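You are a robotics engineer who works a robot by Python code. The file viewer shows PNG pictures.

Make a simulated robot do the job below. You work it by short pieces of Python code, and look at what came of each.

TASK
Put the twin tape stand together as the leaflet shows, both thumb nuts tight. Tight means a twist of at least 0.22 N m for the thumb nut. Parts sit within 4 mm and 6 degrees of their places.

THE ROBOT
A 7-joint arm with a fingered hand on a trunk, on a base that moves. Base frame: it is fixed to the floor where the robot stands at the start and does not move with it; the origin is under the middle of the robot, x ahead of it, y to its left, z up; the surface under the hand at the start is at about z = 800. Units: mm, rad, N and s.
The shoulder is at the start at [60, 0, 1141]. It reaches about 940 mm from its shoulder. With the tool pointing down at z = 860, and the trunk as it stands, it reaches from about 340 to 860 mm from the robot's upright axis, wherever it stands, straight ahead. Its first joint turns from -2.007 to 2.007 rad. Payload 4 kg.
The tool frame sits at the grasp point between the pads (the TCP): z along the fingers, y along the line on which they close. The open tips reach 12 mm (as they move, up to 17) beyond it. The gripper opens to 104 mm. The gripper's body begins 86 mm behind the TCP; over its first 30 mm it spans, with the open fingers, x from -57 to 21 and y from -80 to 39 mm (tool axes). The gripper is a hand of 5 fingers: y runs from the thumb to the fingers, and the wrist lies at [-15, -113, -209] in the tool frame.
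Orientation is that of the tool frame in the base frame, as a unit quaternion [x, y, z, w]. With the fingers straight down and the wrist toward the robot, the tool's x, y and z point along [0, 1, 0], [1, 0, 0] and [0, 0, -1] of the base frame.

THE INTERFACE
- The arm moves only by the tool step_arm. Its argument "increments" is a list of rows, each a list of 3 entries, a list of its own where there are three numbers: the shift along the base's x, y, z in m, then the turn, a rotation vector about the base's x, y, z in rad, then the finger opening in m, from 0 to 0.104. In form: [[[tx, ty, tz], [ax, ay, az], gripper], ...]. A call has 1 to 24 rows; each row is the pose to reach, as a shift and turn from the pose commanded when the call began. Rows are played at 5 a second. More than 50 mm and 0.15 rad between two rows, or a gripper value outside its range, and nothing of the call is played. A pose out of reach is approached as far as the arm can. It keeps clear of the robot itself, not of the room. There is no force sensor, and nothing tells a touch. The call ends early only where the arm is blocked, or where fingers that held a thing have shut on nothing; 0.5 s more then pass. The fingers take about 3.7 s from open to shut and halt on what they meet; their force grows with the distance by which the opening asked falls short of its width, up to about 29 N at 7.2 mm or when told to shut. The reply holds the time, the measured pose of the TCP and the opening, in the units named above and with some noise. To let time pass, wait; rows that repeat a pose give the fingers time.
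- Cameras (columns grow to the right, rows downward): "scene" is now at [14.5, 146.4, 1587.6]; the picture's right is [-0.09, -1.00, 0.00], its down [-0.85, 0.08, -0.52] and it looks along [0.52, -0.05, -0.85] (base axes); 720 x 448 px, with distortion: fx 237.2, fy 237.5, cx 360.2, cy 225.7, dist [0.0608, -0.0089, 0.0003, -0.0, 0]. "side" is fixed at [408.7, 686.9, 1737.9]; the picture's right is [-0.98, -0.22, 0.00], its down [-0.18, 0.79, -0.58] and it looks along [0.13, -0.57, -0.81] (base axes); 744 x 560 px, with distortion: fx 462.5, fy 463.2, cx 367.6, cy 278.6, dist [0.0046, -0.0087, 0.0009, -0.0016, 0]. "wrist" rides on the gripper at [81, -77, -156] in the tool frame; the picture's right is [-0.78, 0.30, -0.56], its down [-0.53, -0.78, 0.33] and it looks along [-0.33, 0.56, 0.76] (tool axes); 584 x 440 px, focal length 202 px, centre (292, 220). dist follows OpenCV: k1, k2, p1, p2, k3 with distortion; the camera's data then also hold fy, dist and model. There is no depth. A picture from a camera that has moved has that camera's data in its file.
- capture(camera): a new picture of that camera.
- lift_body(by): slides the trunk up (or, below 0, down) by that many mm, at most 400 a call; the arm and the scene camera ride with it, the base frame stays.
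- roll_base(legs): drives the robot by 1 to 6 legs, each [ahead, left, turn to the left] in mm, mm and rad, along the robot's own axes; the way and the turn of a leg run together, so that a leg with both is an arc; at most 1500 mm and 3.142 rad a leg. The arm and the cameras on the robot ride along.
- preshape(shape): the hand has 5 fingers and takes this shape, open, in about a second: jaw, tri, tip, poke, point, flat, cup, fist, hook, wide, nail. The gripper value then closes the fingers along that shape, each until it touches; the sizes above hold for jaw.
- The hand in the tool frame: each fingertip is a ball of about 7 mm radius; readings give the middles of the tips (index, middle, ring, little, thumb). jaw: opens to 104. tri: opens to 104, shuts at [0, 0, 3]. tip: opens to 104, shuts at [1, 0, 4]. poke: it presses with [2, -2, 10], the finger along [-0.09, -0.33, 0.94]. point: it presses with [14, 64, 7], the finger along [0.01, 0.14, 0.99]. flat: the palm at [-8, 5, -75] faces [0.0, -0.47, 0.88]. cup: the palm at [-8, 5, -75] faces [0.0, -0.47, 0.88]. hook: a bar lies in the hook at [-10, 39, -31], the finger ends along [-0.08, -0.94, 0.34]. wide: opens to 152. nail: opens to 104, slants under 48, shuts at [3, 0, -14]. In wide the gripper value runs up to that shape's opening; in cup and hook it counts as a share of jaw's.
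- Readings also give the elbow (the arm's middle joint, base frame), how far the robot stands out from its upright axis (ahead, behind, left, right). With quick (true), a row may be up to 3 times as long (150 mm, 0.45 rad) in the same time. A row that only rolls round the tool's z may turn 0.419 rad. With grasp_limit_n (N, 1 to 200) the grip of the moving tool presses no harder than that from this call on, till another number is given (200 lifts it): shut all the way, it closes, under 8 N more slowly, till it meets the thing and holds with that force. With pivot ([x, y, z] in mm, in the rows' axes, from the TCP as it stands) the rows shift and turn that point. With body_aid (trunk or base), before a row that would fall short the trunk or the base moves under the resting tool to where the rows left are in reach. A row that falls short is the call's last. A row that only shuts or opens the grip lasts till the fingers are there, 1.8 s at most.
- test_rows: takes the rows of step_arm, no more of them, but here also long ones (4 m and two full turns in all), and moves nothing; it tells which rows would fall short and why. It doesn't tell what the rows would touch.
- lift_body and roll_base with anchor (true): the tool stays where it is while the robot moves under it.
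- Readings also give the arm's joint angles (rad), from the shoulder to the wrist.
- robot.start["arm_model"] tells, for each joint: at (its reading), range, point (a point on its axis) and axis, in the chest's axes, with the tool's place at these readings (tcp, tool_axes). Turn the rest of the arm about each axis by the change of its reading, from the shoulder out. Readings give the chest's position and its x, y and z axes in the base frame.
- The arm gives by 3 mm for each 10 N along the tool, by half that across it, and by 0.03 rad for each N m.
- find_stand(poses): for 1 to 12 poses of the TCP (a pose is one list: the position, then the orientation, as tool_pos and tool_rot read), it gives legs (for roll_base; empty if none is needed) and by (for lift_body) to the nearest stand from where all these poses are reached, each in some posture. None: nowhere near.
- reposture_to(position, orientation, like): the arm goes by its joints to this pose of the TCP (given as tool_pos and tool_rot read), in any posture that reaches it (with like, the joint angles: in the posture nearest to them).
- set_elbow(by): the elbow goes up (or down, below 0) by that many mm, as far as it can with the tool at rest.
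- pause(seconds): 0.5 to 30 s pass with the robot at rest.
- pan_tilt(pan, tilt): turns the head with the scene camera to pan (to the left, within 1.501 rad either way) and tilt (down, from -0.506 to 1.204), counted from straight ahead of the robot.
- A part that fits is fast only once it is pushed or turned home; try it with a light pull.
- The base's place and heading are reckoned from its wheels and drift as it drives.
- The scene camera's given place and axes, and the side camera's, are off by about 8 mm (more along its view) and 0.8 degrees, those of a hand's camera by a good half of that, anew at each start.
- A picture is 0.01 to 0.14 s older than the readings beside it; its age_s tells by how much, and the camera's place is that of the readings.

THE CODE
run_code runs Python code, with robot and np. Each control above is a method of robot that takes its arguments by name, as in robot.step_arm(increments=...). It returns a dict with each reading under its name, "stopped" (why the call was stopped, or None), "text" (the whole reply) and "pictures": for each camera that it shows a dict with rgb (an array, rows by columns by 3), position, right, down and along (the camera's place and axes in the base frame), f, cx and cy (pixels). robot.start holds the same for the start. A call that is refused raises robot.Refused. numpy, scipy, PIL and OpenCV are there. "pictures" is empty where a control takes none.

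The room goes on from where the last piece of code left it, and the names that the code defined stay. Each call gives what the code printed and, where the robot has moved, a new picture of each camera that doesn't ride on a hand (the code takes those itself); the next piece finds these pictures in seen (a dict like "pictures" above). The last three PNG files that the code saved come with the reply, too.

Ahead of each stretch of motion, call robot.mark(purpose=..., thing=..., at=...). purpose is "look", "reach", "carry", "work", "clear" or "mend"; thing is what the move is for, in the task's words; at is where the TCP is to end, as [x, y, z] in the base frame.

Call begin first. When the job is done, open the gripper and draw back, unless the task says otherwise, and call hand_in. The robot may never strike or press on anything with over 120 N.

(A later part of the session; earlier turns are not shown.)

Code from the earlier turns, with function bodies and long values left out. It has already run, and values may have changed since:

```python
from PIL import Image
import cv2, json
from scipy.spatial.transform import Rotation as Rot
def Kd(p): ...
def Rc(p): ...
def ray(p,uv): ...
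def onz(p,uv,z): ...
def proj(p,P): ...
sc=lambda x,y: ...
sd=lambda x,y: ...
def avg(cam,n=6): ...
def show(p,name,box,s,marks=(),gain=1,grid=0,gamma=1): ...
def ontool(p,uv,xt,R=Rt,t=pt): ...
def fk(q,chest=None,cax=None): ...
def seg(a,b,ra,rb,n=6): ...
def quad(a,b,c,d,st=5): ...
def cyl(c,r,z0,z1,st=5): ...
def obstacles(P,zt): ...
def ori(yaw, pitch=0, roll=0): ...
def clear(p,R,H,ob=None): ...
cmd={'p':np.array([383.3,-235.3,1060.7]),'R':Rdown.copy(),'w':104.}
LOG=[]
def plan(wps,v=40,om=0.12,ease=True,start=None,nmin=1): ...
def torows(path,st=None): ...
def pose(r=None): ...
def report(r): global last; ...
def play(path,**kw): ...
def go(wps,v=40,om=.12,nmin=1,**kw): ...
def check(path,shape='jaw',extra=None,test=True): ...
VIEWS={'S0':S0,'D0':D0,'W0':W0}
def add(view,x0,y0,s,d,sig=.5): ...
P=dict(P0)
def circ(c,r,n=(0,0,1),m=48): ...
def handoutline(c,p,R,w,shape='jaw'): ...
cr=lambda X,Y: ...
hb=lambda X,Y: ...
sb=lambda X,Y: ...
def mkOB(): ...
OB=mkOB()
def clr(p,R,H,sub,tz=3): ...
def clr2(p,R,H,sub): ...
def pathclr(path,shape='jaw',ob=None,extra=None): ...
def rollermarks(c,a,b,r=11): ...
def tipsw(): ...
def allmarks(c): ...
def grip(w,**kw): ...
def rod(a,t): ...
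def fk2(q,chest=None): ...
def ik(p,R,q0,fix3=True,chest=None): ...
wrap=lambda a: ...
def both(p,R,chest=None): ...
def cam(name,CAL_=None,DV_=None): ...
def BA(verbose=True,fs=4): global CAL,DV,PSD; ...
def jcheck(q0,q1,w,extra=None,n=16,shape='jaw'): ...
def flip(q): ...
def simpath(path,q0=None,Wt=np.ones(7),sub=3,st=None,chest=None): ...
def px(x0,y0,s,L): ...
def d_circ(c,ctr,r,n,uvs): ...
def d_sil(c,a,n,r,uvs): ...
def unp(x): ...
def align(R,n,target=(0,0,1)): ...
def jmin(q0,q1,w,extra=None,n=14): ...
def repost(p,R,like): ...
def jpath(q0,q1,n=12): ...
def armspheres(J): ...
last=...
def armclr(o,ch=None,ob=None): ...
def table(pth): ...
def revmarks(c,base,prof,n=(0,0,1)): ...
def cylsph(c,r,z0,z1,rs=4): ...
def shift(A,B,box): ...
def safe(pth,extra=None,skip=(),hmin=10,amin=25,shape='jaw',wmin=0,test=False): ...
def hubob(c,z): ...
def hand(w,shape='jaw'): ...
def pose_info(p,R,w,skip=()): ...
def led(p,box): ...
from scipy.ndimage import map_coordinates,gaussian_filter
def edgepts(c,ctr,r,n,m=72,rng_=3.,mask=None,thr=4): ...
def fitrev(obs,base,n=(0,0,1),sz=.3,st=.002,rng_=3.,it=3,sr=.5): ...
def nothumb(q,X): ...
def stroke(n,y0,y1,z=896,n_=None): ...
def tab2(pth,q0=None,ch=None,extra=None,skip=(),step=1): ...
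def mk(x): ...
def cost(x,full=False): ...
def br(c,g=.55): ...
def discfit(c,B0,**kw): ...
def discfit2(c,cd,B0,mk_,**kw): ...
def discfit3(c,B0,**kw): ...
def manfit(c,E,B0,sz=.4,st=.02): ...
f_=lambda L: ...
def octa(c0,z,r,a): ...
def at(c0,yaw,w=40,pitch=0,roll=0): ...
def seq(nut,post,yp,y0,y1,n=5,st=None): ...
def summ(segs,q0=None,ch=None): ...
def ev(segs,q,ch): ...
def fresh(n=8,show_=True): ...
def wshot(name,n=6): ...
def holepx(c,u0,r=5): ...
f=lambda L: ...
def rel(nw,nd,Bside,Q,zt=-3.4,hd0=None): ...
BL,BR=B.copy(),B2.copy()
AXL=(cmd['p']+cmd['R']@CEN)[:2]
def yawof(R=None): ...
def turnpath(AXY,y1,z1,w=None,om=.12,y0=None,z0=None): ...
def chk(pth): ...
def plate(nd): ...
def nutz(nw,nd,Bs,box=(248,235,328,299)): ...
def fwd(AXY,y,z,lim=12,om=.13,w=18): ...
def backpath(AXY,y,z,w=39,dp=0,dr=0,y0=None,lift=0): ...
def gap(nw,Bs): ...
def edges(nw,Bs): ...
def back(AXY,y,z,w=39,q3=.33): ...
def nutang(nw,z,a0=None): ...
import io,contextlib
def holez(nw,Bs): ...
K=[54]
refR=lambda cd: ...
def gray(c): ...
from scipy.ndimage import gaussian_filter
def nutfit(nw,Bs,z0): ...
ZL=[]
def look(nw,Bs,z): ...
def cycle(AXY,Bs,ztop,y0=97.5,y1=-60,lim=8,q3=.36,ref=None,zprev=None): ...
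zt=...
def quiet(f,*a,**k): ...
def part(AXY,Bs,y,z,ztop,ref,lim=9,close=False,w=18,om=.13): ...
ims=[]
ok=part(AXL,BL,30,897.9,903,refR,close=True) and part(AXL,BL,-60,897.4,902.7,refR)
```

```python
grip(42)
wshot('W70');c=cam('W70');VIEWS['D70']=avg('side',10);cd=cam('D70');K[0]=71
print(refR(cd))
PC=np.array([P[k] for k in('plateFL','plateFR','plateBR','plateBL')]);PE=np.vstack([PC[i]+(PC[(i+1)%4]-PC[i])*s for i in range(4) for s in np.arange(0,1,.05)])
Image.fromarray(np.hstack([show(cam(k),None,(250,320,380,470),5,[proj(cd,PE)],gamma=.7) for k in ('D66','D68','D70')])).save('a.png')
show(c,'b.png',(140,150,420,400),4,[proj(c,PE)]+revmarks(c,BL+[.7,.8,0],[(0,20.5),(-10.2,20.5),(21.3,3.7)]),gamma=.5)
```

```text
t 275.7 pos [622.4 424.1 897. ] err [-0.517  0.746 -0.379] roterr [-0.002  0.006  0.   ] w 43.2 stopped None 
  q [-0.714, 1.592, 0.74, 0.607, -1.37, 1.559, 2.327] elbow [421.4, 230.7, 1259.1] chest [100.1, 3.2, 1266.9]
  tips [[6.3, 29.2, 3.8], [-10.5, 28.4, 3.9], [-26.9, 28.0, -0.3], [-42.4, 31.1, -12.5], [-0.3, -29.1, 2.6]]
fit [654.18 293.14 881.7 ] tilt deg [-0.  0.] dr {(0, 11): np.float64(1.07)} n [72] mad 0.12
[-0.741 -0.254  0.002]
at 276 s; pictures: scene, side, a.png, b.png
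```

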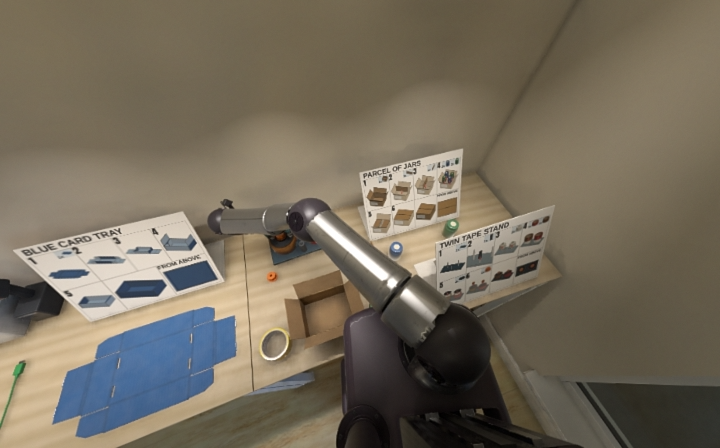

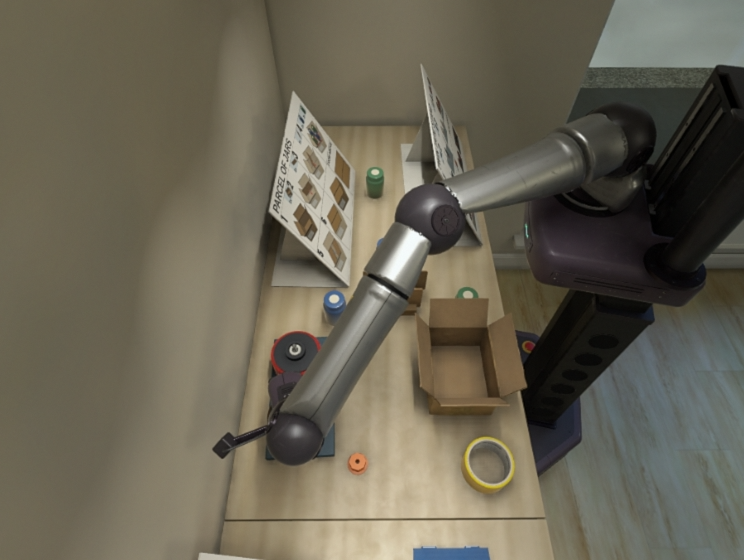

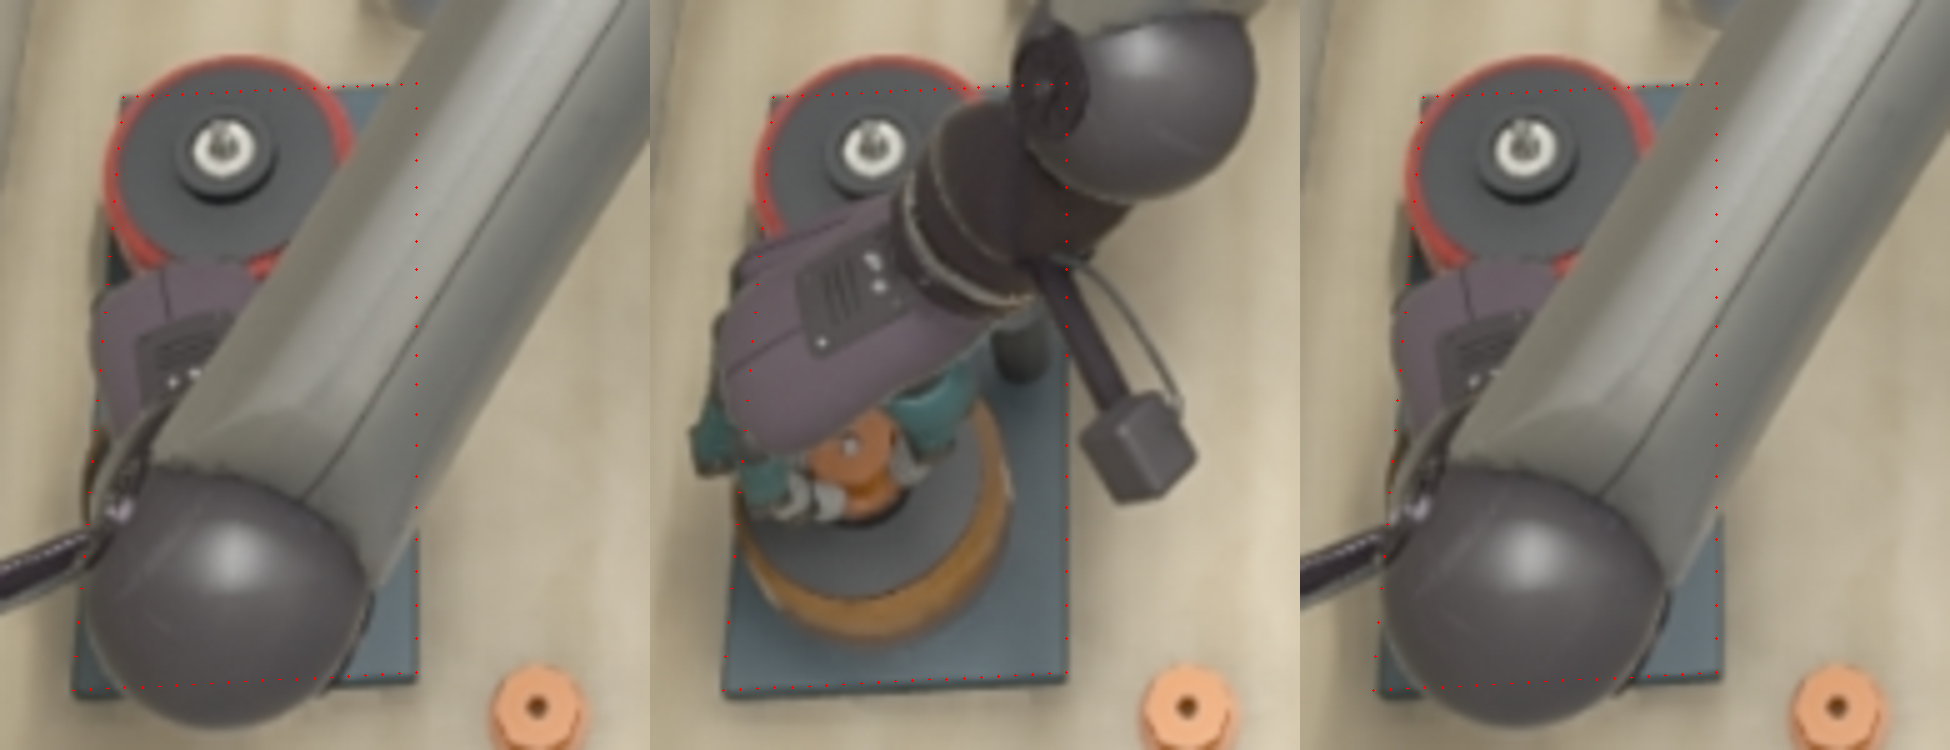

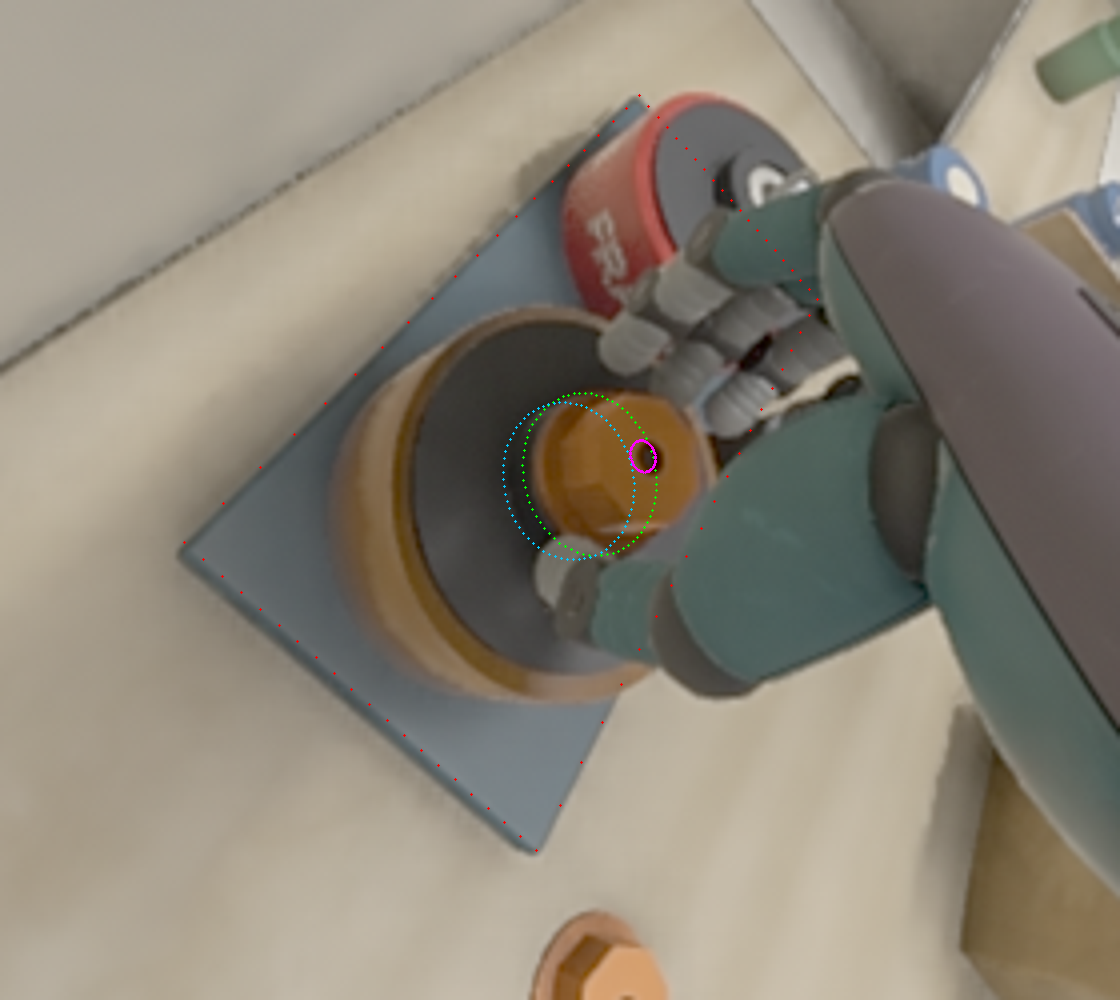

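```python
Image.fromarray(np.hstack([show(cam(k),None,(0,0,584,440),2,[],gamma=.5,grid=50)[::1,::1] for k in ('W70',)])).save('a.png')
for c_,r_ in LOG[-26:]: print(round(yawof(c_['R'])),c_['w'],np.round(np.array(r_['tool_pos'])-c_['p'],1),np.round(Rot.from_matrix(Rot.from_quat(r_['tool_rot']).as_matrix()@c_['R'].T).as_rotvec(),4))
```

```text
40 18.0 [-2.6  0.3  0.2] [-0.003  0.003 -0.004]
40 18.0 [-1.   1.1  0.4] [-0.003  0.003 -0.001]
40 18.0 [-0.   0.1  1.6] [-0.005 -0.001 -0.001]
-60 18.0 [ 0.1 -0.1  1.8] [-0.004  0.004  0.002]
98 39 [-1.1  0.8  0.9] [-0.002 -0.006 -0.001]
-60 18 [-1.8  1.1  1.7] [-0.006  0.005 -0.004]
98 39 [-0.8  1.  -0.6] [-0.002 -0.006  0.001]
-60 18 [-0.2  0.4  0.8] [-0.007  0.001  0.002]
98 39 [-0.6  1.3 -0.5] [-0.002 -0.004 -0.003]
-60 18 [-0.1 -0.4  0. ] [-0.004  0.006  0.003]
98 39 [ 0.4  1.  -0.1] [-0.004 -0.002 -0.005]
-60 18 [-1.3  0.6  0.3] [-0.001  0.009  0.005]
98 39 [-0.6  1.4  0.6] [-0.004 -0.004  0.001]
-60 18 [-1.6  1.6  0.8] [-0.005  0.008  0.005]
98 39 [-1.6  0.2 -0.1] [ 0.002 -0.007 -0.007]
-60 18 [-0.2  0.3  1.4] [ 0.     0.005 -0.002]
98 39 [-0.1 -0.2  1.1] [ 0.    -0.008 -0.005]
-60 18 [-0.   1.2  1.4] [-0.001  0.009  0.003]
98 39 [-2.  -0.8 -0.9] [ 0.    -0.006 -0.001]
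-60 18 [-1.  -0.8  1.2] [-0.001  0.007 -0.002]
98 39 [-0.7  0.8 -0.9] [ 0.    -0.006 -0.005]
-60 18 [-1.2  0.6  0.2] [-0.003  0.008  0.008]
98 39 [-2.1  0.7  0.2] [ 0.002 -0.005 -0.003]
30 18 [-4.8  5.   1.6] [-0.002  0.002  0.004]
-60 18 [3.8 1.3 2.4] [0.001 0.001 0.   ]
-60 42 [-0.5  0.7 -0.4] [-0.002  0.006  0.   ]
at 276 s; pictures: a.png
```

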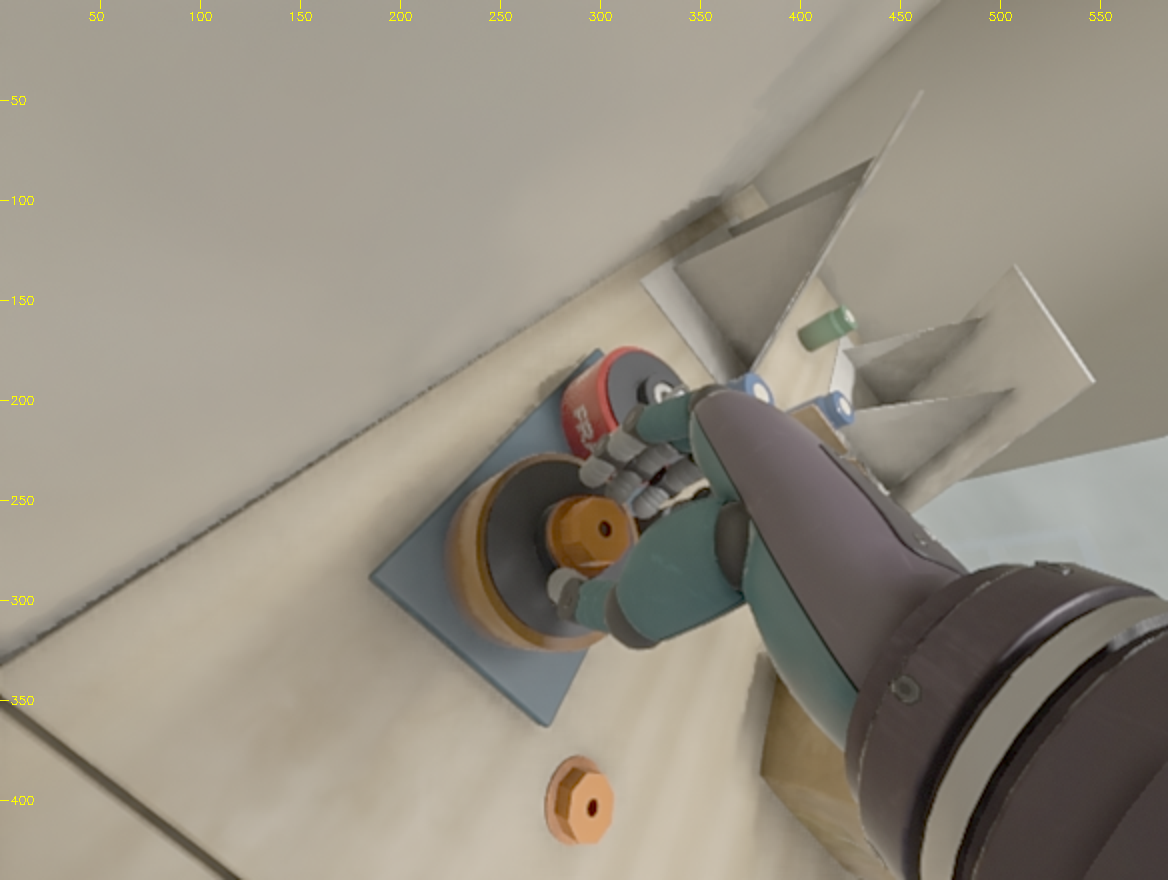

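```python
HM=np.zeros((440,584),np.uint8)
cv2.fillPoly(HM,[np.array([(262,225),(300,205),(345,183),(385,190),(445,238),(490,275),(584,280),(584,440),(425,440),(415,378),(372,330),(365,315),(320,332),(268,315)])],1)
def depthpts(c,U):
    K_,d=Kd(c);v=np.c_[(U-[K_[0,2],K_[1,2]])/[K_[0,0],K_[1,1]],np.ones(len(U))]@Rc(c).T;o=np.array(c['position'])
    def pl(n,p):
        t=((np.array(p)-o)@n)/(v@n);return np.where(t>0,t,1e5)
    u_=np.array([.976,.216,0]);t=np.minimum(pl(np.array([0,0,1.]),[0,0,803]),pl(u_,[725,444,0]));t=np.minimum(t,900/np.linalg.norm(v,axis=1))
    for Q in (BL,BR):
        for z in np.arange(815,872,4):
            tz=pl(np.array([0,0,1.]),[0,0,z]);X=o+v*tz[:,None];t=np.where(np.linalg.norm(X[:,:2]-Q[:2],axis=1)<57,np.minimum(t,tz),t)
    n=np.array([-.2,.98,0]);tz=pl(n,P['parcelBL']);X=o+v*tz[:,None];t=np.where((X[:,0]>590+(X[:,2]-806)*.57)&(X[:,2]<1075),np.minimum(t,tz),t)
    tz=pl(np.array([0,0,1.]),[0,0,930]);X=o+v*tz[:,None];t=np.where((X[:,0]+.216*(X[:,1]-345)<405)&(X[:,1]<380)&(X[:,1]>140),np.minimum(t,tz),t)
    return o+v*t[:,None]
def reg(a,b):
    ca,cb=cam(a),cam(b)
    def pre(c):
        L=np.log(np.asarray(c['rgb'],float)@[.3,.59,.11]+12);return gaussian_filter(L,1.2)-gaussian_filter(L,4)
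    A,B=pre(ca),pre(cb);G=np.hypot(*np.gradient(A));m=(G>.012)&(HM==0);m[:8]=m[-8:]=0;m[:,:8]=m[:,-8:]=0
    Y,X=np.nonzero(m);U=np.c_[X,Y].astype(float);W=depthpts(ca,U);I=A[Y,X];tp=ca['tp']
    def res(x,B=B,I=I):
        V=(W-tp-x[:3])@Rot.from_rotvec(x[3:]/1000).as_matrix()+tp;q=proj(ca,V);return map_coordinates(B,q.T[::-1],order=1,mode='nearest')-I
    x=np.r_[cb['tp']-tp,1000*Rot.from_matrix(cb['tR']@ca['tR'].T).as_rotvec()]
    for it in range(14):
        r=res(x);J=np.array([(res(x+e*.15)-res(x-e*.15))/.3 for e in np.eye(6)]).T;w_=1/np.sqrt(1+(r/.02)**2);x=x-np.linalg.lstsq(J*w_[:,None],r*w_,rcond=None)[0]
    return x.round(2),len(I),round(float(np.median(np.abs(r))),4)
for k in ['W69','W66','W64','W62','W60','W58','W48']: print(k,reg('W70',k))
```

```text
W69 (array([ 4.4 ,  1.23,  2.23,  2.41, -8.96,  1.78]), 32400, 0.0145)
W66 (array([-0.01,  0.4 ,  1.74, -2.03, -0.17,  8.86]), 32400, 0.012)
W64 (array([-0.39,  0.02,  2.11,  1.23, -0.75, -2.65]), 32400, 0.0103)
W62 (array([ 0.35,  0.49,  2.57,  1.29, -0.3 ,  2.34]), 32400, 0.0103)
W60 (array([ 0.29,  0.58,  3.11,  2.47, -1.68, -1.8 ]), 32400, 0.0106)
W58 (array([-0.07,  0.27,  3.88, -3.71,  0.92,  5.46]), 32400, 0.0126)
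W48 (array([ 0.19, -0.01,  7.43, -1.21, -4.36,  2.07]), 32400, 0.0138)
at 276 s; pictures: none, as the robot has not moved
```

```python
hw=np.array([302.,264.5]);print(nutfit('W70',BL+[-2,0,0],903));hw=np.array([300.,263.5]);print(nutfit('W66',BL,903))
x,_,_=reg('W66','W70');c66=cam('W66');c70=cam('W70')
def inref(ca,x,u,z):
    o,v=ray(ca,u);R=Rot.from_rotvec(x[3:]/1000).as_matrix();o=ca['tp']+x[:3]+R@(o-ca['tp']);v=R@v;return o+v*(z-o[2])/v[2]
T66=nutfit('W66',BL,903)[3];hw=np.array([302.,264.5]);T70=nutfit('W70',BL+[-2,0,0],903)[3];hw=np.array([300.,263.5])
print(x,inref(c66,x,proj(c70,T70)[0],903)-T66)
a=show(c70,None,(258,238,328,296),10,[proj(c70,octa(T70,903,16,14))],gamma=.5)
b=show(cam('W68'),None,(258,238,328,296),10,[proj(cam('W68'),octa(onz(cam('W68'),[304.2,266.1],903),903,16,14))],gamma=.7)
Image.fromarray(np.hstack([b,a])).save('a.png')
```

```text
(904.27, 1.1, 34.0, array([618.317, 420.266, 903.   ]))
(904.33, -0.24, 14.0, array([619.685, 421.246, 903.   ]))
[ 0.02 -0.42 -1.71  2.14  0.12 -8.88] [-1.735 -0.486 -0.   ]
at 276 s; pictures: a.png
```

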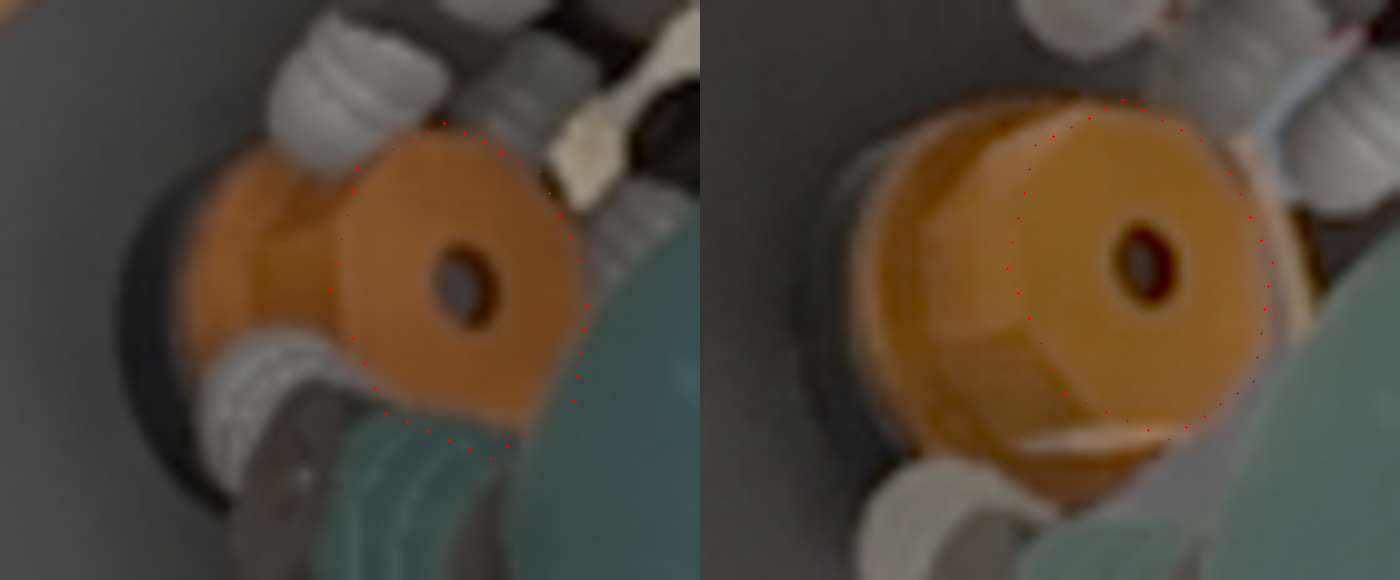

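```python
AXL=AXL+[-1.7,-.5];BL=BL+[-1.7,-.5,0];BR0=BR.copy();BR=BR+[-.74,-.25,0]
CEN=np.array([-2.0,0.8,0.])
pth=turnpath(AXL,-15,898.3,40,om=.14);assert chk(pth)
robot.mark(purpose='work',thing='thumb nut',at=[float(x) for x in pth[-1][0]]);play(pth)
ims=[look('W71',BL,903)[0]]
grip(14,grasp_limit_n=26);ims.append(look('W72',BL,903)[0]);K[0]=73
print(reg('W71','W72'))
part(AXL,BL,-29,898.2,903,refR,lim=26,w=14,om=.08)
Image.fromarray(np.hstack(ims)).save('a.png')
x=reg('W71','W73')[0];print(x,'yaw lag mrad',x[5]-1000*np.radians(-14))
```

```text
maxdq 0.12
7 rows arm (inf, 'rflap') hand (37.6, 'pin') limit 0.5 err 0.001 q [-0.54  1.38  0.66  1.21 -1.7   1.08  2.12] elbow [ 454.  179. 1334.]
t 277.8 pos [616.9 423.  898.3] err [-1.778  0.249  0.021] roterr [-0.005  0.004  0.002] w 41.3 stopped None 
  q [-0.532, 1.381, 0.681, 1.204, -1.71, 1.096, 2.112] elbow [455.4, 174.0, 1331.0] chest [100.3, 2.9, 1267.2]
W71 top 903.9 side -0.26 vertex 34.0 in hand 4.0 hole px [299.3 262.2] w 41.3
t 279.1 pos [616.9 423.4 898.4] err [-1.778  0.649  0.121] roterr [-0.006  0.003  0.001] w 20.3 stopped None 
  q [-0.534, 1.381, 0.681, 1.204, -1.71, 1.096, 2.112] elbow [455.3, 172.3, 1332.2] chest [100.2, 3.0, 1267.2]
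  tips [[6.0, 18.4, 4.4], [-12.6, 18.9, 3.4], [-27.0, 11.9, -0.3], [-42.2, 13.3, -12.0], [1.8, -18.5, 1.7]]
W72 top 903.88 side -0.32 vertex 27.0 in hand 42.0 hole px [299.6 262.3] w 20.3
(array([-0.05,  0.44,  0.03, -1.52, -1.16,  1.01]), 21849, 0.0047)
t 280.8 pos [617.7 425.6 898.6] err [-1.503  2.851  0.421] roterr [-0.004  0.004  0.003] w 18.7 stopped None 
  q [-0.583, 1.435, 0.709, 1.063, -1.604, 1.251, 2.19] elbow [444.0, 188.4, 1311.7] chest [100.2, 3.6, 1266.6]
W73 top 903.87 side -0.36 vertex 34.0 in hand 18.0 hole px [300.4 263.4] w 18.7
  slip 21.0 plate [0.   0.01 0.  ] [[8.3, 16.0, 3.6], [-10.0, 20.0, 3.0], [-27.0, 11.9, -0.3], [-42.2, 13.3, -12.0], [-3.3, -19.0, 2.3]]
[   0.62    1.15   -0.34   -1.91   -3.92 -240.33] yaw lag mrad 4.016095279206127
at 281 s; pictures: scene, side, a.png
```

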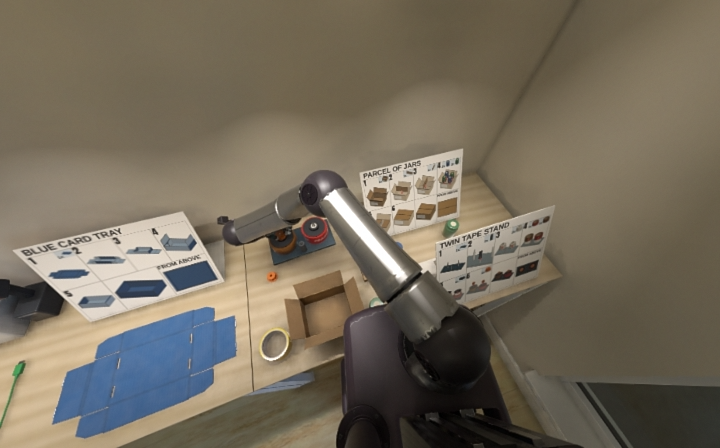

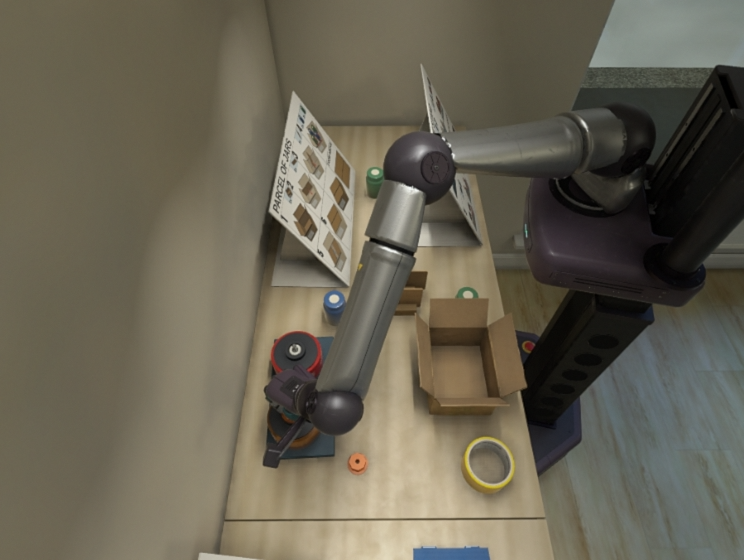

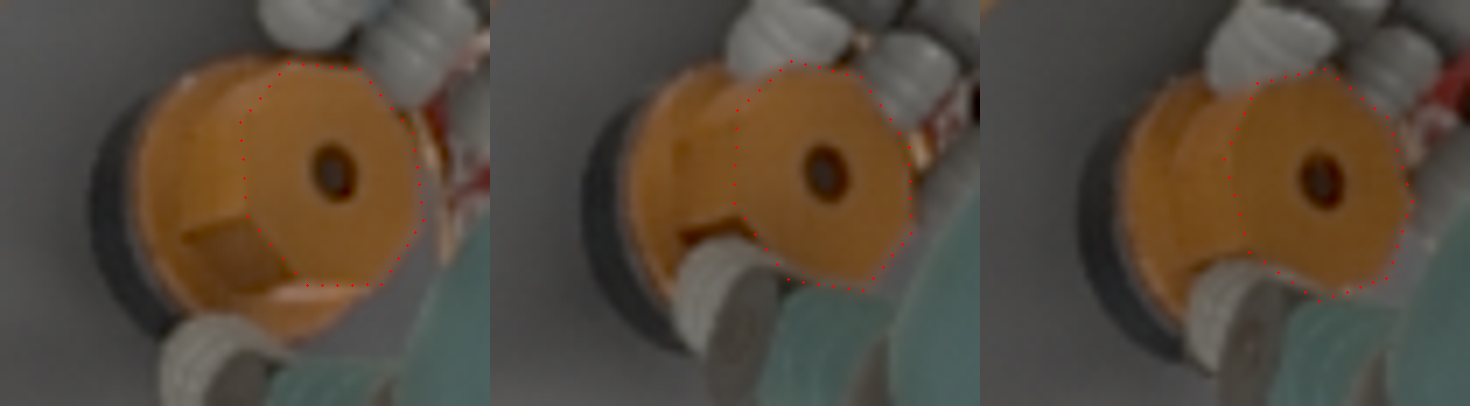

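```python
part(AXL,BL,-43,898.2,903,refR,lim=29,w=14,om=.08)
Image.fromarray(np.hstack([show(cam(k),None,(258,238,328,296),9,[],gamma=.55) for k in ('W73','W74')])).save('a.png')
x=reg('W71','W74')[0];print(x,'yaw lag mrad',x[5]-1000*np.radians(-28))
x=reg('W70','W74')[0];print(x,'yaw lag mrad',x[5]-1000*np.radians(17))
x=reg('W71','W70')[0];print(x,'free: lag mrad',x[5]-1000*np.radians(-45))
```

```text
t 282.2 pos [620.4 425.6 898.5] err [0.688 2.98  0.321] roterr [-0.     0.001  0.018] w 19.1 stopped None 
  q [-0.635, 1.485, 0.717, 0.906, -1.497, 1.377, 2.264] elbow [441.2, 206.5, 1294.3] chest [102.3, 4.4, 1265.7]
W74 top 901.46 side -0.51 vertex 16.5 in hand 14.5 hole px [299.9 264.5] w 19.1
  slip -3.5 plate [-0.01  0.    0.  ] [[5.8, 15.0, 4.3], [-11.0, 19.9, 3.9], [-27.0, 11.9, -0.3], [-42.2, 13.3, -12.0], [-1.9, -18.0, 1.7]]
[   2.96    1.72    0.03    6.89   -9.13 -468.95] yaw lag mrad 19.74219055841229
[ -1.4    1.69   1.12   3.47  -3.18 314.77] yaw lag mrad 18.064027160963917
[   4.98    0.52    0.46    0.68   -9.85 -787.02] free: lag mrad -1.6218366025517525
at 282 s; pictures: scene, side, a.png
```

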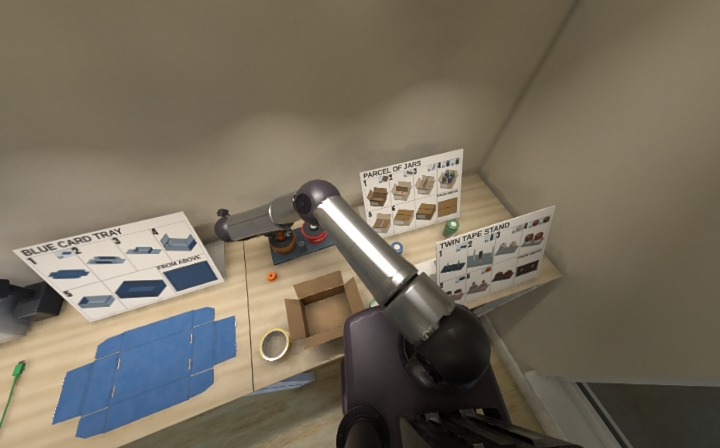

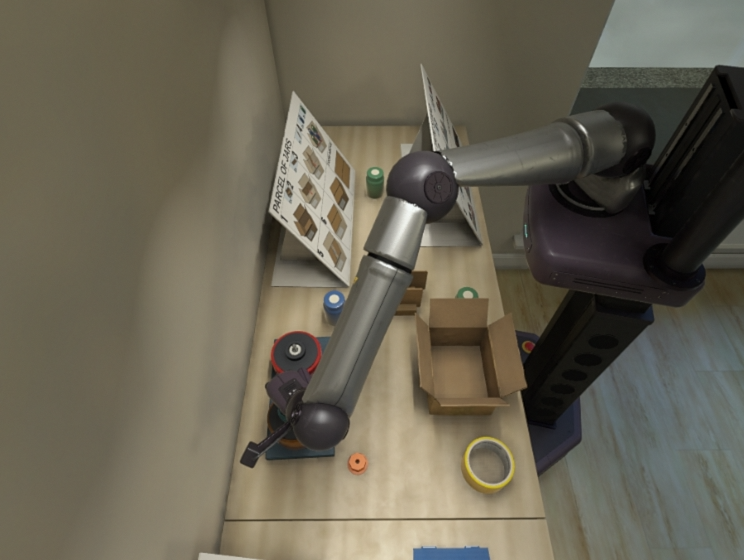

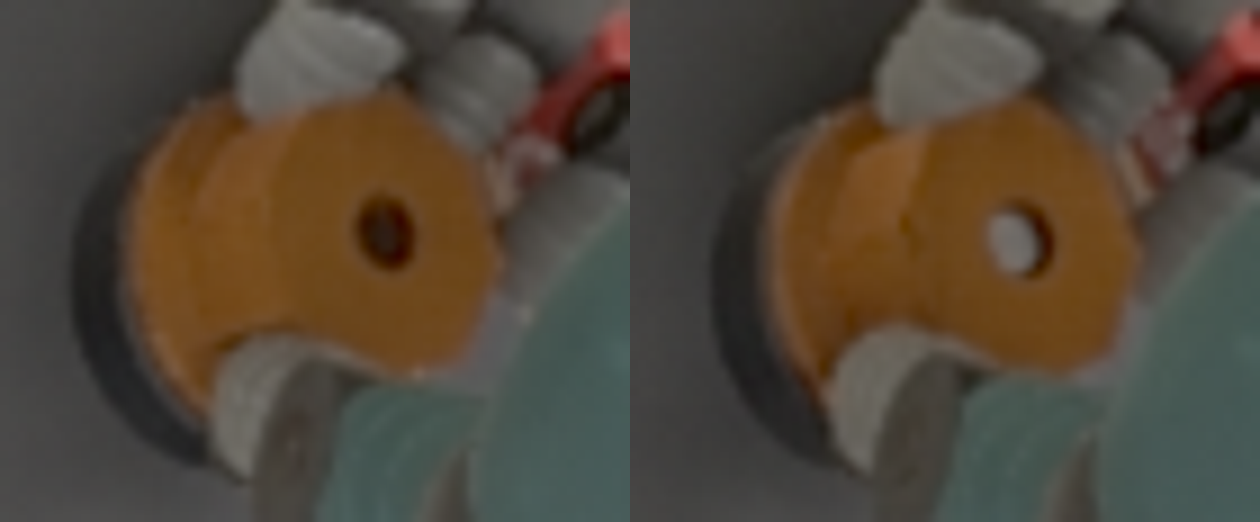

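```python
robot.mark(purpose='clear',thing='thumb nut',at=[float(x) for x in cmd['p']+[0,0,35]])
grip(42)
im=look('W75',BL,903)[0];K[0]=76
x=reg('W75','W74')[0];print('loaded minus free',x,'twist Nm',x[5]/30)
x=reg('W71','W75')[0];print(x,'free lag mrad',x[5]-1000*np.radians(-28))
Image.fromarray(np.hstack([show(cam(k),None,(258,238,328,296),9,[],gamma=.55) for k in ('W74','W75')])).save('a.png')
```

```text
t 283.3 pos [617.8 422.3 898.5] err [-1.912 -0.32   0.321] roterr [-0.003  0.001  0.005] w 44.2 stopped None 
  q [-0.637, 1.491, 0.717, 0.897, -1.489, 1.388, 2.269] elbow [436.4, 207.6, 1292.2] chest [100.6, 3.2, 1265.8]
  tips [[6.6, 29.3, 3.0], [-10.3, 28.7, 4.7], [-27.5, 27.8, 1.1], [-42.5, 29.5, -13.5], [0.4, -29.1, 3.3]]
W75 top 901.73 side -0.5 vertex 14.5 in hand 12.5 hole px [297.8 262.7] w 44.2
loaded minus free [ 2.25  2.17  0.14  3.19 -2.54 16.8 ] twist Nm 0.56
[   0.8    -0.42   -0.16    2.01   -7.05 -486.14] free lag mrad 2.552190558412292
at 283 s; pictures: scene, side, a.png
```

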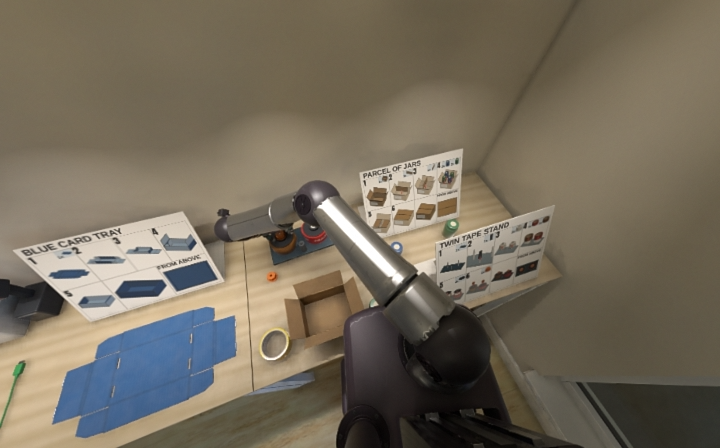

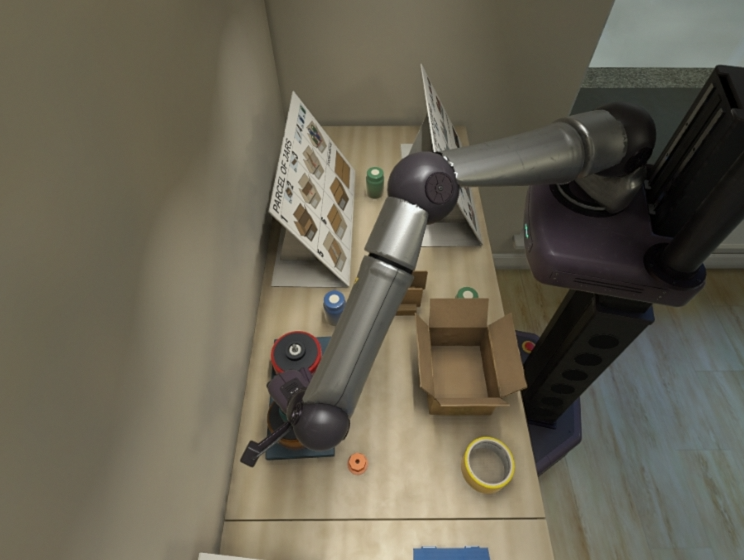

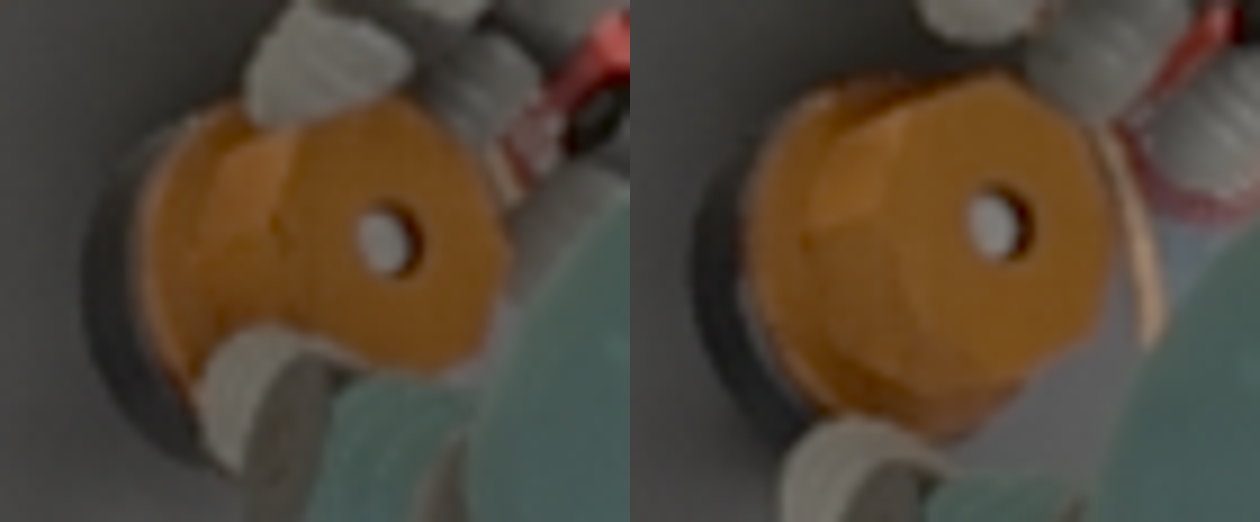

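```python
OB['nutL']=cylsph(BL[:2]+[.7,0],20,882,903)
OB['plate']=OB['plate']+[-2,-.5,0,0] if isinstance(OB['plate'],np.ndarray) else OB['plate']
CEN=np.array([-2.5,0.,0.]);N=P['nut2']
ob={k:v for k,v in OB.items() if k!='nut2'}
for y in (-45,-22.5,0,22.5,45,67.5,90):
    p,R,w_=at([*N[:2],816.5],y,40,1.5);cl=clear(p,R,hand(40),ob);print(y,sorted([(round(v,1),k) for k,v in cl.items()])[:3])
for k in ['W70','W71','W75']:
    c=cam(k);u=proj(c,N)[0]
    if 10<u[1]<430: print(k,u,quiet(fitrev,[(gray(c),[(0,3.6)],None)],[*N[:2],820],sz=.01,sr=.3,rng_=2)[0])
cd=cam('D70');print(onz(cd,holepx(cd,proj(cd,N)[0],3.5),820));cd=cam('D40');print('nut1 by side',onz(cd,holepx(cd,proj(cd,P['nut1'])[0],3.5),820))
```

```text
Traceback (most recent call last):
  File "code140", line 6, in <module>
    p,R,w_=at([*N[:2],816.5],y,40,1.5);cl=clear(p,R,hand(40),ob);print(y,sorted([(round(v,1),k) for k,v in cl.items()])[:3])
                                          ~~~~~^^^^^^^^^^^^^^^^^
  File "code5", line 49, in clear
    for k,t in (ob or OB).items(): res[k]=float((t.query(X,distance_upper_bound=150)[0]-H[:,3]).min())
                                                 ^^^^^^^
AttributeError: 'numpy.ndarray' object has no attribute 'query'
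at 283 s; pictures: none, as the robot has not moved
```

```python
from scipy.spatial import cKDTree
OB['nutL']=cKDTree(cyl(BL[:2]+[.7,0],20,882,903,4))
PC2=PC+[[-2.3,-.8,0],[-.3,-.8,0],[-.3,0,0],[-2.3,0,0]]
g_=np.linspace(0,1,60);OB['plate']=cKDTree(np.array([PC2[0]+(PC2[1]-PC2[0])*a+(PC2[3]-PC2[0])*b-[0,0,h] for a in np.linspace(0,1,100) for b in g_ for h in(0,8)]))
ob={k:v for k,v in OB.items() if k!='nut2'}
for y in (-45,-22.5,0,22.5,45,67.5,90):
    p,R,w_=at([*N[:2],816.5],y,40,1.5);cl=clear(p,R,hand(40),ob);print(y,sorted([(round(v,1),k) for k,v in cl.items()])[:3])
for k in ['W70','W71','W75']:
    c=cam(k);u=proj(c,N)[0]
    if 10<u[1]<430: print(k,u,quiet(fitrev,[(gray(c),[(0,3.6)],None)],[*N[:2],820],sz=.01,sr=.3,rng_=2)[0])
cd=cam('D70');print(onz(cd,holepx(cd,proj(cd,N)[0],3.5),820));cd=cam('D40');print('nut1 by side',onz(cd,holepx(cd,proj(cd,P['nut1'])[0],3.5),820))
```

```text
-45 [(13.8, 'plate'), (43.6, 'rollL'), (54.8, 'hubL')]
-22.5 [(7.5, 'plate'), (38.6, 'rollL'), (53.0, 'hubL')]
0 [(8.5, 'plate'), (34.1, 'rollL'), (48.9, 'hubL')]
22.5 [(5.0, 'plate'), (29.8, 'rollL'), (40.5, 'hubL')]
45 [(4.0, 'plate'), (31.6, 'rollL'), (32.6, 'fflap')]
67.5 [(12.8, 'plate'), (38.6, 'lflap'), (44.3, 'rollL')]
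90 [(23.3, 'fflap'), (29.6, 'plate'), (35.7, 'lflap')]
W70 [296.119 402.931] [483.371 464.66  820.   ]
W71 [188.666 425.67 ] [483.126 464.634 820.   ]
W75 [259.306 422.951] [483.054 463.947 820.   ]
[483.134 464.061 820.   ]
nut1 by side [590.661 547.448 820.   ]
at 283 s; pictures: none, as the robot has not moved
```

```python
N=np.array([483.1,464.2,820]);YP=-45;AXR=BR[:2]+[1.5,.1]
reach=plan([(cmd['p']+[0,0,26],cmd['R'],42),(cmd['p']+[-22,7,36],cmd['R'],42),at([N[0]+22,N[1]-7,905],YP,42,1.5),at([N[0]+.8,N[1]-.6,866],YP,42,1.5),at([N[0]+.8,N[1]-.6,843],YP,42,1.5)],v=35)
print(safe(reach,skip=('postLtop','hubL','rollL','nutL','nut2')))
for p,R,w_ in reach: print(p.round(),clr2(p,R,hand(w_),{k:OB[k] for k in('nutL','hubL','rollL','nut2')}))
s=lambda A:dict(p=A[-1][0],R=A[-1][1],w=A[-1][2])
down=plan([at([N[0]+.8,N[1]-.6,816.2],YP,40,1.5)],start=s(reach),v=12)
q1=simpath(reach+down)[-1][0];print(q1.round(2))
def carry(st,y0,dp=0):
    tg=at([*AXR,926],y0,18,1.5);p0=st['p'];d=tg[0]-p0;d[2]=0
    return plan([(p0+[0,0,50],ori(YP+8,1.5)),(p0+d*.12+[0,0,112],ori(YP+.27*(y0-YP),1.5+dp*.5)),(p0+d*.55+[0,0,130],ori(YP+.62*(y0-YP),1.5+dp)),(tg[0]-d*.04+[0,0,10],ori(y0-4,1.5)),tg],v=32,om=.14,start=st)
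for y0 in (75,90,97.5):
  for dp in (-4,0,4):
    C=carry(s(down),y0,dp);f_=turnpath(AXR,-57,900,18,y0=y0,z0=903,om=.13);b_=turnpath(AXR,y0,900,39,y0=-57,z0=900,om=.14)
    print('--',y0,dp);summ([C,f_,b_,f_],q1)
```

```text
8 rows arm (inf, 'rflap') hand (25.5, 'plate') limit 0.45 err 0.0 q [-0.83  1.58  0.74  0.95 -1.46  1.45  2.55] elbow [ 396.  261. 1262.]
True
[620. 423. 915.] (4.1, 'nutL')
[600. 429. 934.] (20.3, 'nutL')
[569. 439. 931.] (18.5, 'nutL')
[538. 449. 922.] (32.6, 'nutL')
[510. 458. 907.] (44.5, 'rollL')
[490. 464. 882.] (48.7, 'nut2')
[486. 465. 856.] (23.7, 'nut2')
[486. 465. 843.] (11.3, 'nut2')
[-0.85  1.64  0.72  0.89 -1.47  1.42  2.55]
-- 75 -4
17 q [-0.1   1.15  0.37  1.45 -2.33 -0.36  1.29] q3 0.37 0.74 min|q6| 0.01 maxdq 0.18 lim 0.45 elb path 356.0 (inf, 'rflap') 0.001
20 q [-0.23  1.58  1.06  1.13 -1.82  1.59  2.42] q3 0.37 1.06 min|q6| 0.02 maxdq 0.17 lim 0.41 elb path 259.0 (105.5, 'parcel') 0.001
18 q [-0.1   1.21  0.36  1.42 -2.28 -0.34  1.22] q3 0.36 1.06 min|q6| 0.02 maxdq 0.19 lim 0.41 elb path 246.0 (98.2, 'parcel') 0.001
20 q [-0.22  1.6   1.09  1.13 -1.86  1.62  2.41] q3 0.36 1.09 min|q6| 0.03 maxdq 0.19 lim 0.39 elb path 260.0 (105.4, 'parcel') 0.001
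-- 75 0
17 q [-0.    1.19  0.51  1.45 -2.65 -0.3   1.52] q3 0.51 0.73 min|q6| 0.05 maxdq 0.16 lim 0.21 elb path 387.0 (inf, 'rflap') 0.001
20 q [-0.33  1.45  0.79  1.13 -1.56  1.43  2.44] q3 0.51 0.79 min|q6| 0.02 maxdq 0.12 lim 0.21 elb path 165.0 (105.5, 'parcel') 0.001
18 q [ 0.    1.26  0.52  1.42 -2.67 -0.27  1.49] q3 0.52 0.79 min|q6| 0.02 maxdq 0.13 lim 0.2 elb path 148.0 (98.2, 'parcel') 0.001
20 q [-0.33  1.45  0.79  1.13 -1.56  1.43  2.44] q3 0.52 0.79 min|q6| 0.02 maxdq 0.12 lim 0.2 elb path 151.0 (105.4, 'parcel') 0.001
-- 75 4
17 q [ 0.04  1.21  0.58  1.45 -2.86 -0.28  1.68] q3 0.58 0.73 min|q6| 0.08 maxdq 0.17 lim 0.0 elb path 408.0 (inf, 'rflap') 0.001
20 q [-0.42  1.38  0.6   1.13 -1.38  1.32  2.43] q3 0.49 0.6 min|q6| 0.02 maxdq 0.11 lim 0.0 elb path 209.0 (105.5, 'parcel') 0.001
18 q [ 0.04  1.28  0.59  1.42 -2.86 -0.26  1.65] q3 0.48 0.6 min|q6| 0.01 maxdq 0.12 lim 0.0 elb path 196.0 (98.2, 'parcel') 0.001
20 q [-0.42  1.38  0.61  1.13 -1.39  1.32  2.43] q3 0.5 0.61 min|q6| 0.02 maxdq 0.11 lim 0.0 elb path 195.0 (105.4, 'parcel') 0.001
-- 90 -4
19 q [-0.17  1.17  0.25  1.32 -2.37 -0.63  1.19] q3 0.25 0.73 min|q6| 0.06 maxdq 0.19 lim 0.45 elb path 372.0 (77.9, 'wall') 0.001
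22 q [-0.21  1.62  1.14  1.13 -1.9   1.64  2.4 ] q3 0.25 1.14 min|q6| 0.01 maxdq 0.21 lim 0.37 elb path 311.0 (81.1, 'parcel') 0.001
20 q [-0.2   1.23  0.21  1.29 -2.3  -0.63  1.12] q3 0.21 1.14 min|q6| 0.05 maxdq 0.23 lim 0.37 elb path 310.0 (75.3, 'parcel') 0.001
22 q [-0.2   1.66  1.19  1.13 -1.96  1.67  2.39] q3 0.21 1.19 min|q6| 0.01 maxdq 0.24 lim 0.33 elb path 332.0 (81.1, 'parcel') 0.001
-- 90 0
19 q [-0.02  1.23  0.5   1.32 -2.76 -0.54  1.42] q3 0.5 0.73 min|q6| 0.04 maxdq 0.16 lim 0.11 elb path 396.0 (78.0, 'wall') 0.001
22 q [-0.33  1.45  0.8   1.13 -1.57  1.43  2.44] q3 0.5 0.8 min|q6| 0.01 maxdq 0.12 lim 0.11 elb path 174.0 (81.1, 'parcel') 0.001
20 q [-0.02  1.29  0.5   1.29 -2.76 -0.52  1.39] q3 0.5 0.8 min|q6| 0.03 maxdq 0.13 lim 0.1 elb path 162.0 (75.4, 'parcel') 0.001
22 q [-0.33  1.45  0.79  1.13 -1.57  1.43  2.44] q3 0.5 0.79 min|q6| 0.01 maxdq 0.12 lim 0.1 elb path 165.0 (81.1, 'parcel') 0.001
-- 90 4
19 q [ 0.02  1.25  0.56  1.32 -2.86 -0.53  1.49] q3 0.56 0.73 min|q6| 0.0 maxdq 0.17 lim 0.0 elb path 416.0 (77.9, 'wall') 0.001
22 q [-0.37  1.41  0.69  1.13 -1.47  1.37  2.43] q3 0.55 0.69 min|q6| 0.01 maxdq 0.12 lim 0.0 elb path 195.0 (81.1, 'parcel') 0.001
20 q [ 0.01  1.31  0.55  1.29 -2.86 -0.51  1.46] q3 0.55 0.69 min|q6| 0.03 maxdq 0.13 lim 0.0 elb path 186.0 (75.4, 'parcel') 0.001
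22 q [-0.37  1.41  0.7   1.13 -1.48  1.38  2.43] q3 0.55 0.7 min|q6| 0.01 maxdq 0.12 lim 0.0 elb path 184.0 (81.1, 'parcel') 0.001
-- 97.5 -4
20 q [-0.2   1.2   0.2   1.25 -2.4  -0.75  1.14] q3 0.2 0.73 min|q6| 0.07 maxdq 0.19 lim 0.45 elb path 383.0 (62.3, 'wall') 0.001
23 q [-0.2   1.64  1.16  1.13 -1.93  1.66  2.4 ] q3 0.2 1.16 min|q6| 0.0 maxdq 0.23 lim 0.35 elb path 335.0 (69.7, 'wall') 0.001
21 q [-0.23  1.25  0.15  1.22 -2.33 -0.75  1.08] q3 0.15 1.16 min|q6| 0.07 maxdq 0.26 lim 0.35 elb path 338.0 (62.3, 'wall') 0.001
23 q [-0.19  1.68  1.23  1.13 -2.    1.7   2.38] q3 0.15 1.23 min|q6| 0.0 maxdq 0.27 lim 0.31 elb path 362.0 (69.7, 'wall') 0.001
-- 97.5 0
20 q [-0.03  1.25  0.49  1.25 -2.81 -0.66  1.36] q3 0.49 0.73 min|q6| 0.01 maxdq 0.16 lim 0.06 elb path 402.0 (62.3, 'wall') 0.001
23 q [-0.33  1.45  0.8   1.13 -1.57  1.43  2.44] q3 0.49 0.8 min|q6| 0.0 maxdq 0.12 lim 0.06 elb path 182.0 (69.8, 'wall') 0.001
21 q [-0.03  1.31  0.49  1.22 -2.81 -0.65  1.34] q3 0.49 0.8 min|q6| 0.03 maxdq 0.13 lim 0.05 elb path 172.0 (62.3, 'wall') 0.001
23 q [-0.33  1.45  0.79  1.13 -1.57  1.43  2.44] q3 0.49 0.79 min|q6| 0.0 maxdq 0.12 lim 0.05 elb path 174.0 (69.7, 'wall') 0.001
-- 97.5 4
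20 q [-0.01  1.26  0.53  1.25 -2.86 -0.66  1.4 ] q3 0.53 0.73 min|q6| 0.04 maxdq 0.17 lim 0.0 elb path 421.0 (62.3, 'wall') 0.001
23 q [-0.35  1.43  0.74  1.13 -1.52  1.4   2.44] q3 0.53 0.74 min|q6| 0.0 maxdq 0.12 lim 0.0 elb path 190.0 (69.8, 'wall') 0.001
21 q [-0.02  1.32  0.52  1.22 -2.86 -0.64  1.37] q3 0.52 0.74 min|q6| 0.03 maxdq 0.13 lim 0.0 elb path 183.0 (62.3, 'wall') 0.001
23 q [-0.35  1.43  0.75  1.13 -1.52  1.4   2.44] q3 0.52 0.75 min|q6| 0.0 maxdq 0.12 lim 0.0 elb path 182.0 (69.7, 'wall') 0.001
at 283 s; pictures: none, as the robot has not moved
```

```python
robot.mark(purpose='reach',thing='thumb nut',at=[float(x) for x in down[-1][0]])
play(reach)
wshot('W76');c=cam('W76');K[0]=77
u=proj(c,N)[0].astype(int);Nf=fitrev([(gray(c),[(0,3.6)],None)],N,sz=.01,sr=.3,rng_=2)[0];print(c['tp']-cmd['p'],c['tR'].T@(Nf-c['tp']))
show(c,'a.png',(u[0]-70,u[1]-85,u[0]+95,u[1]+55),7,[proj(c,octa(Nf,820,16,22.7)),proj(c,tipsw())],gamma=.7)
```

```text
t 285.6 pos [485.3 467.3 844. ] err [-0.368  1.932  1.   ] roterr [-0.004  0.     0.003] w 43.5 stopped None 
  q [-0.831, 1.585, 0.747, 0.944, -1.47, 1.456, 2.55] elbow [393.5, 257.1, 1260.7] chest [100.2, 2.6, 1268.1]
fit [482.85 464.73 820.  ] tilt deg [0. 0.] dr {(0, 3.6): np.float64(0.04)} n [72] mad 0.09
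[-0.983  0.951  0.698] [-2.312 -0.844 23.694]
at 286 s; pictures: scene, side, a.png
```

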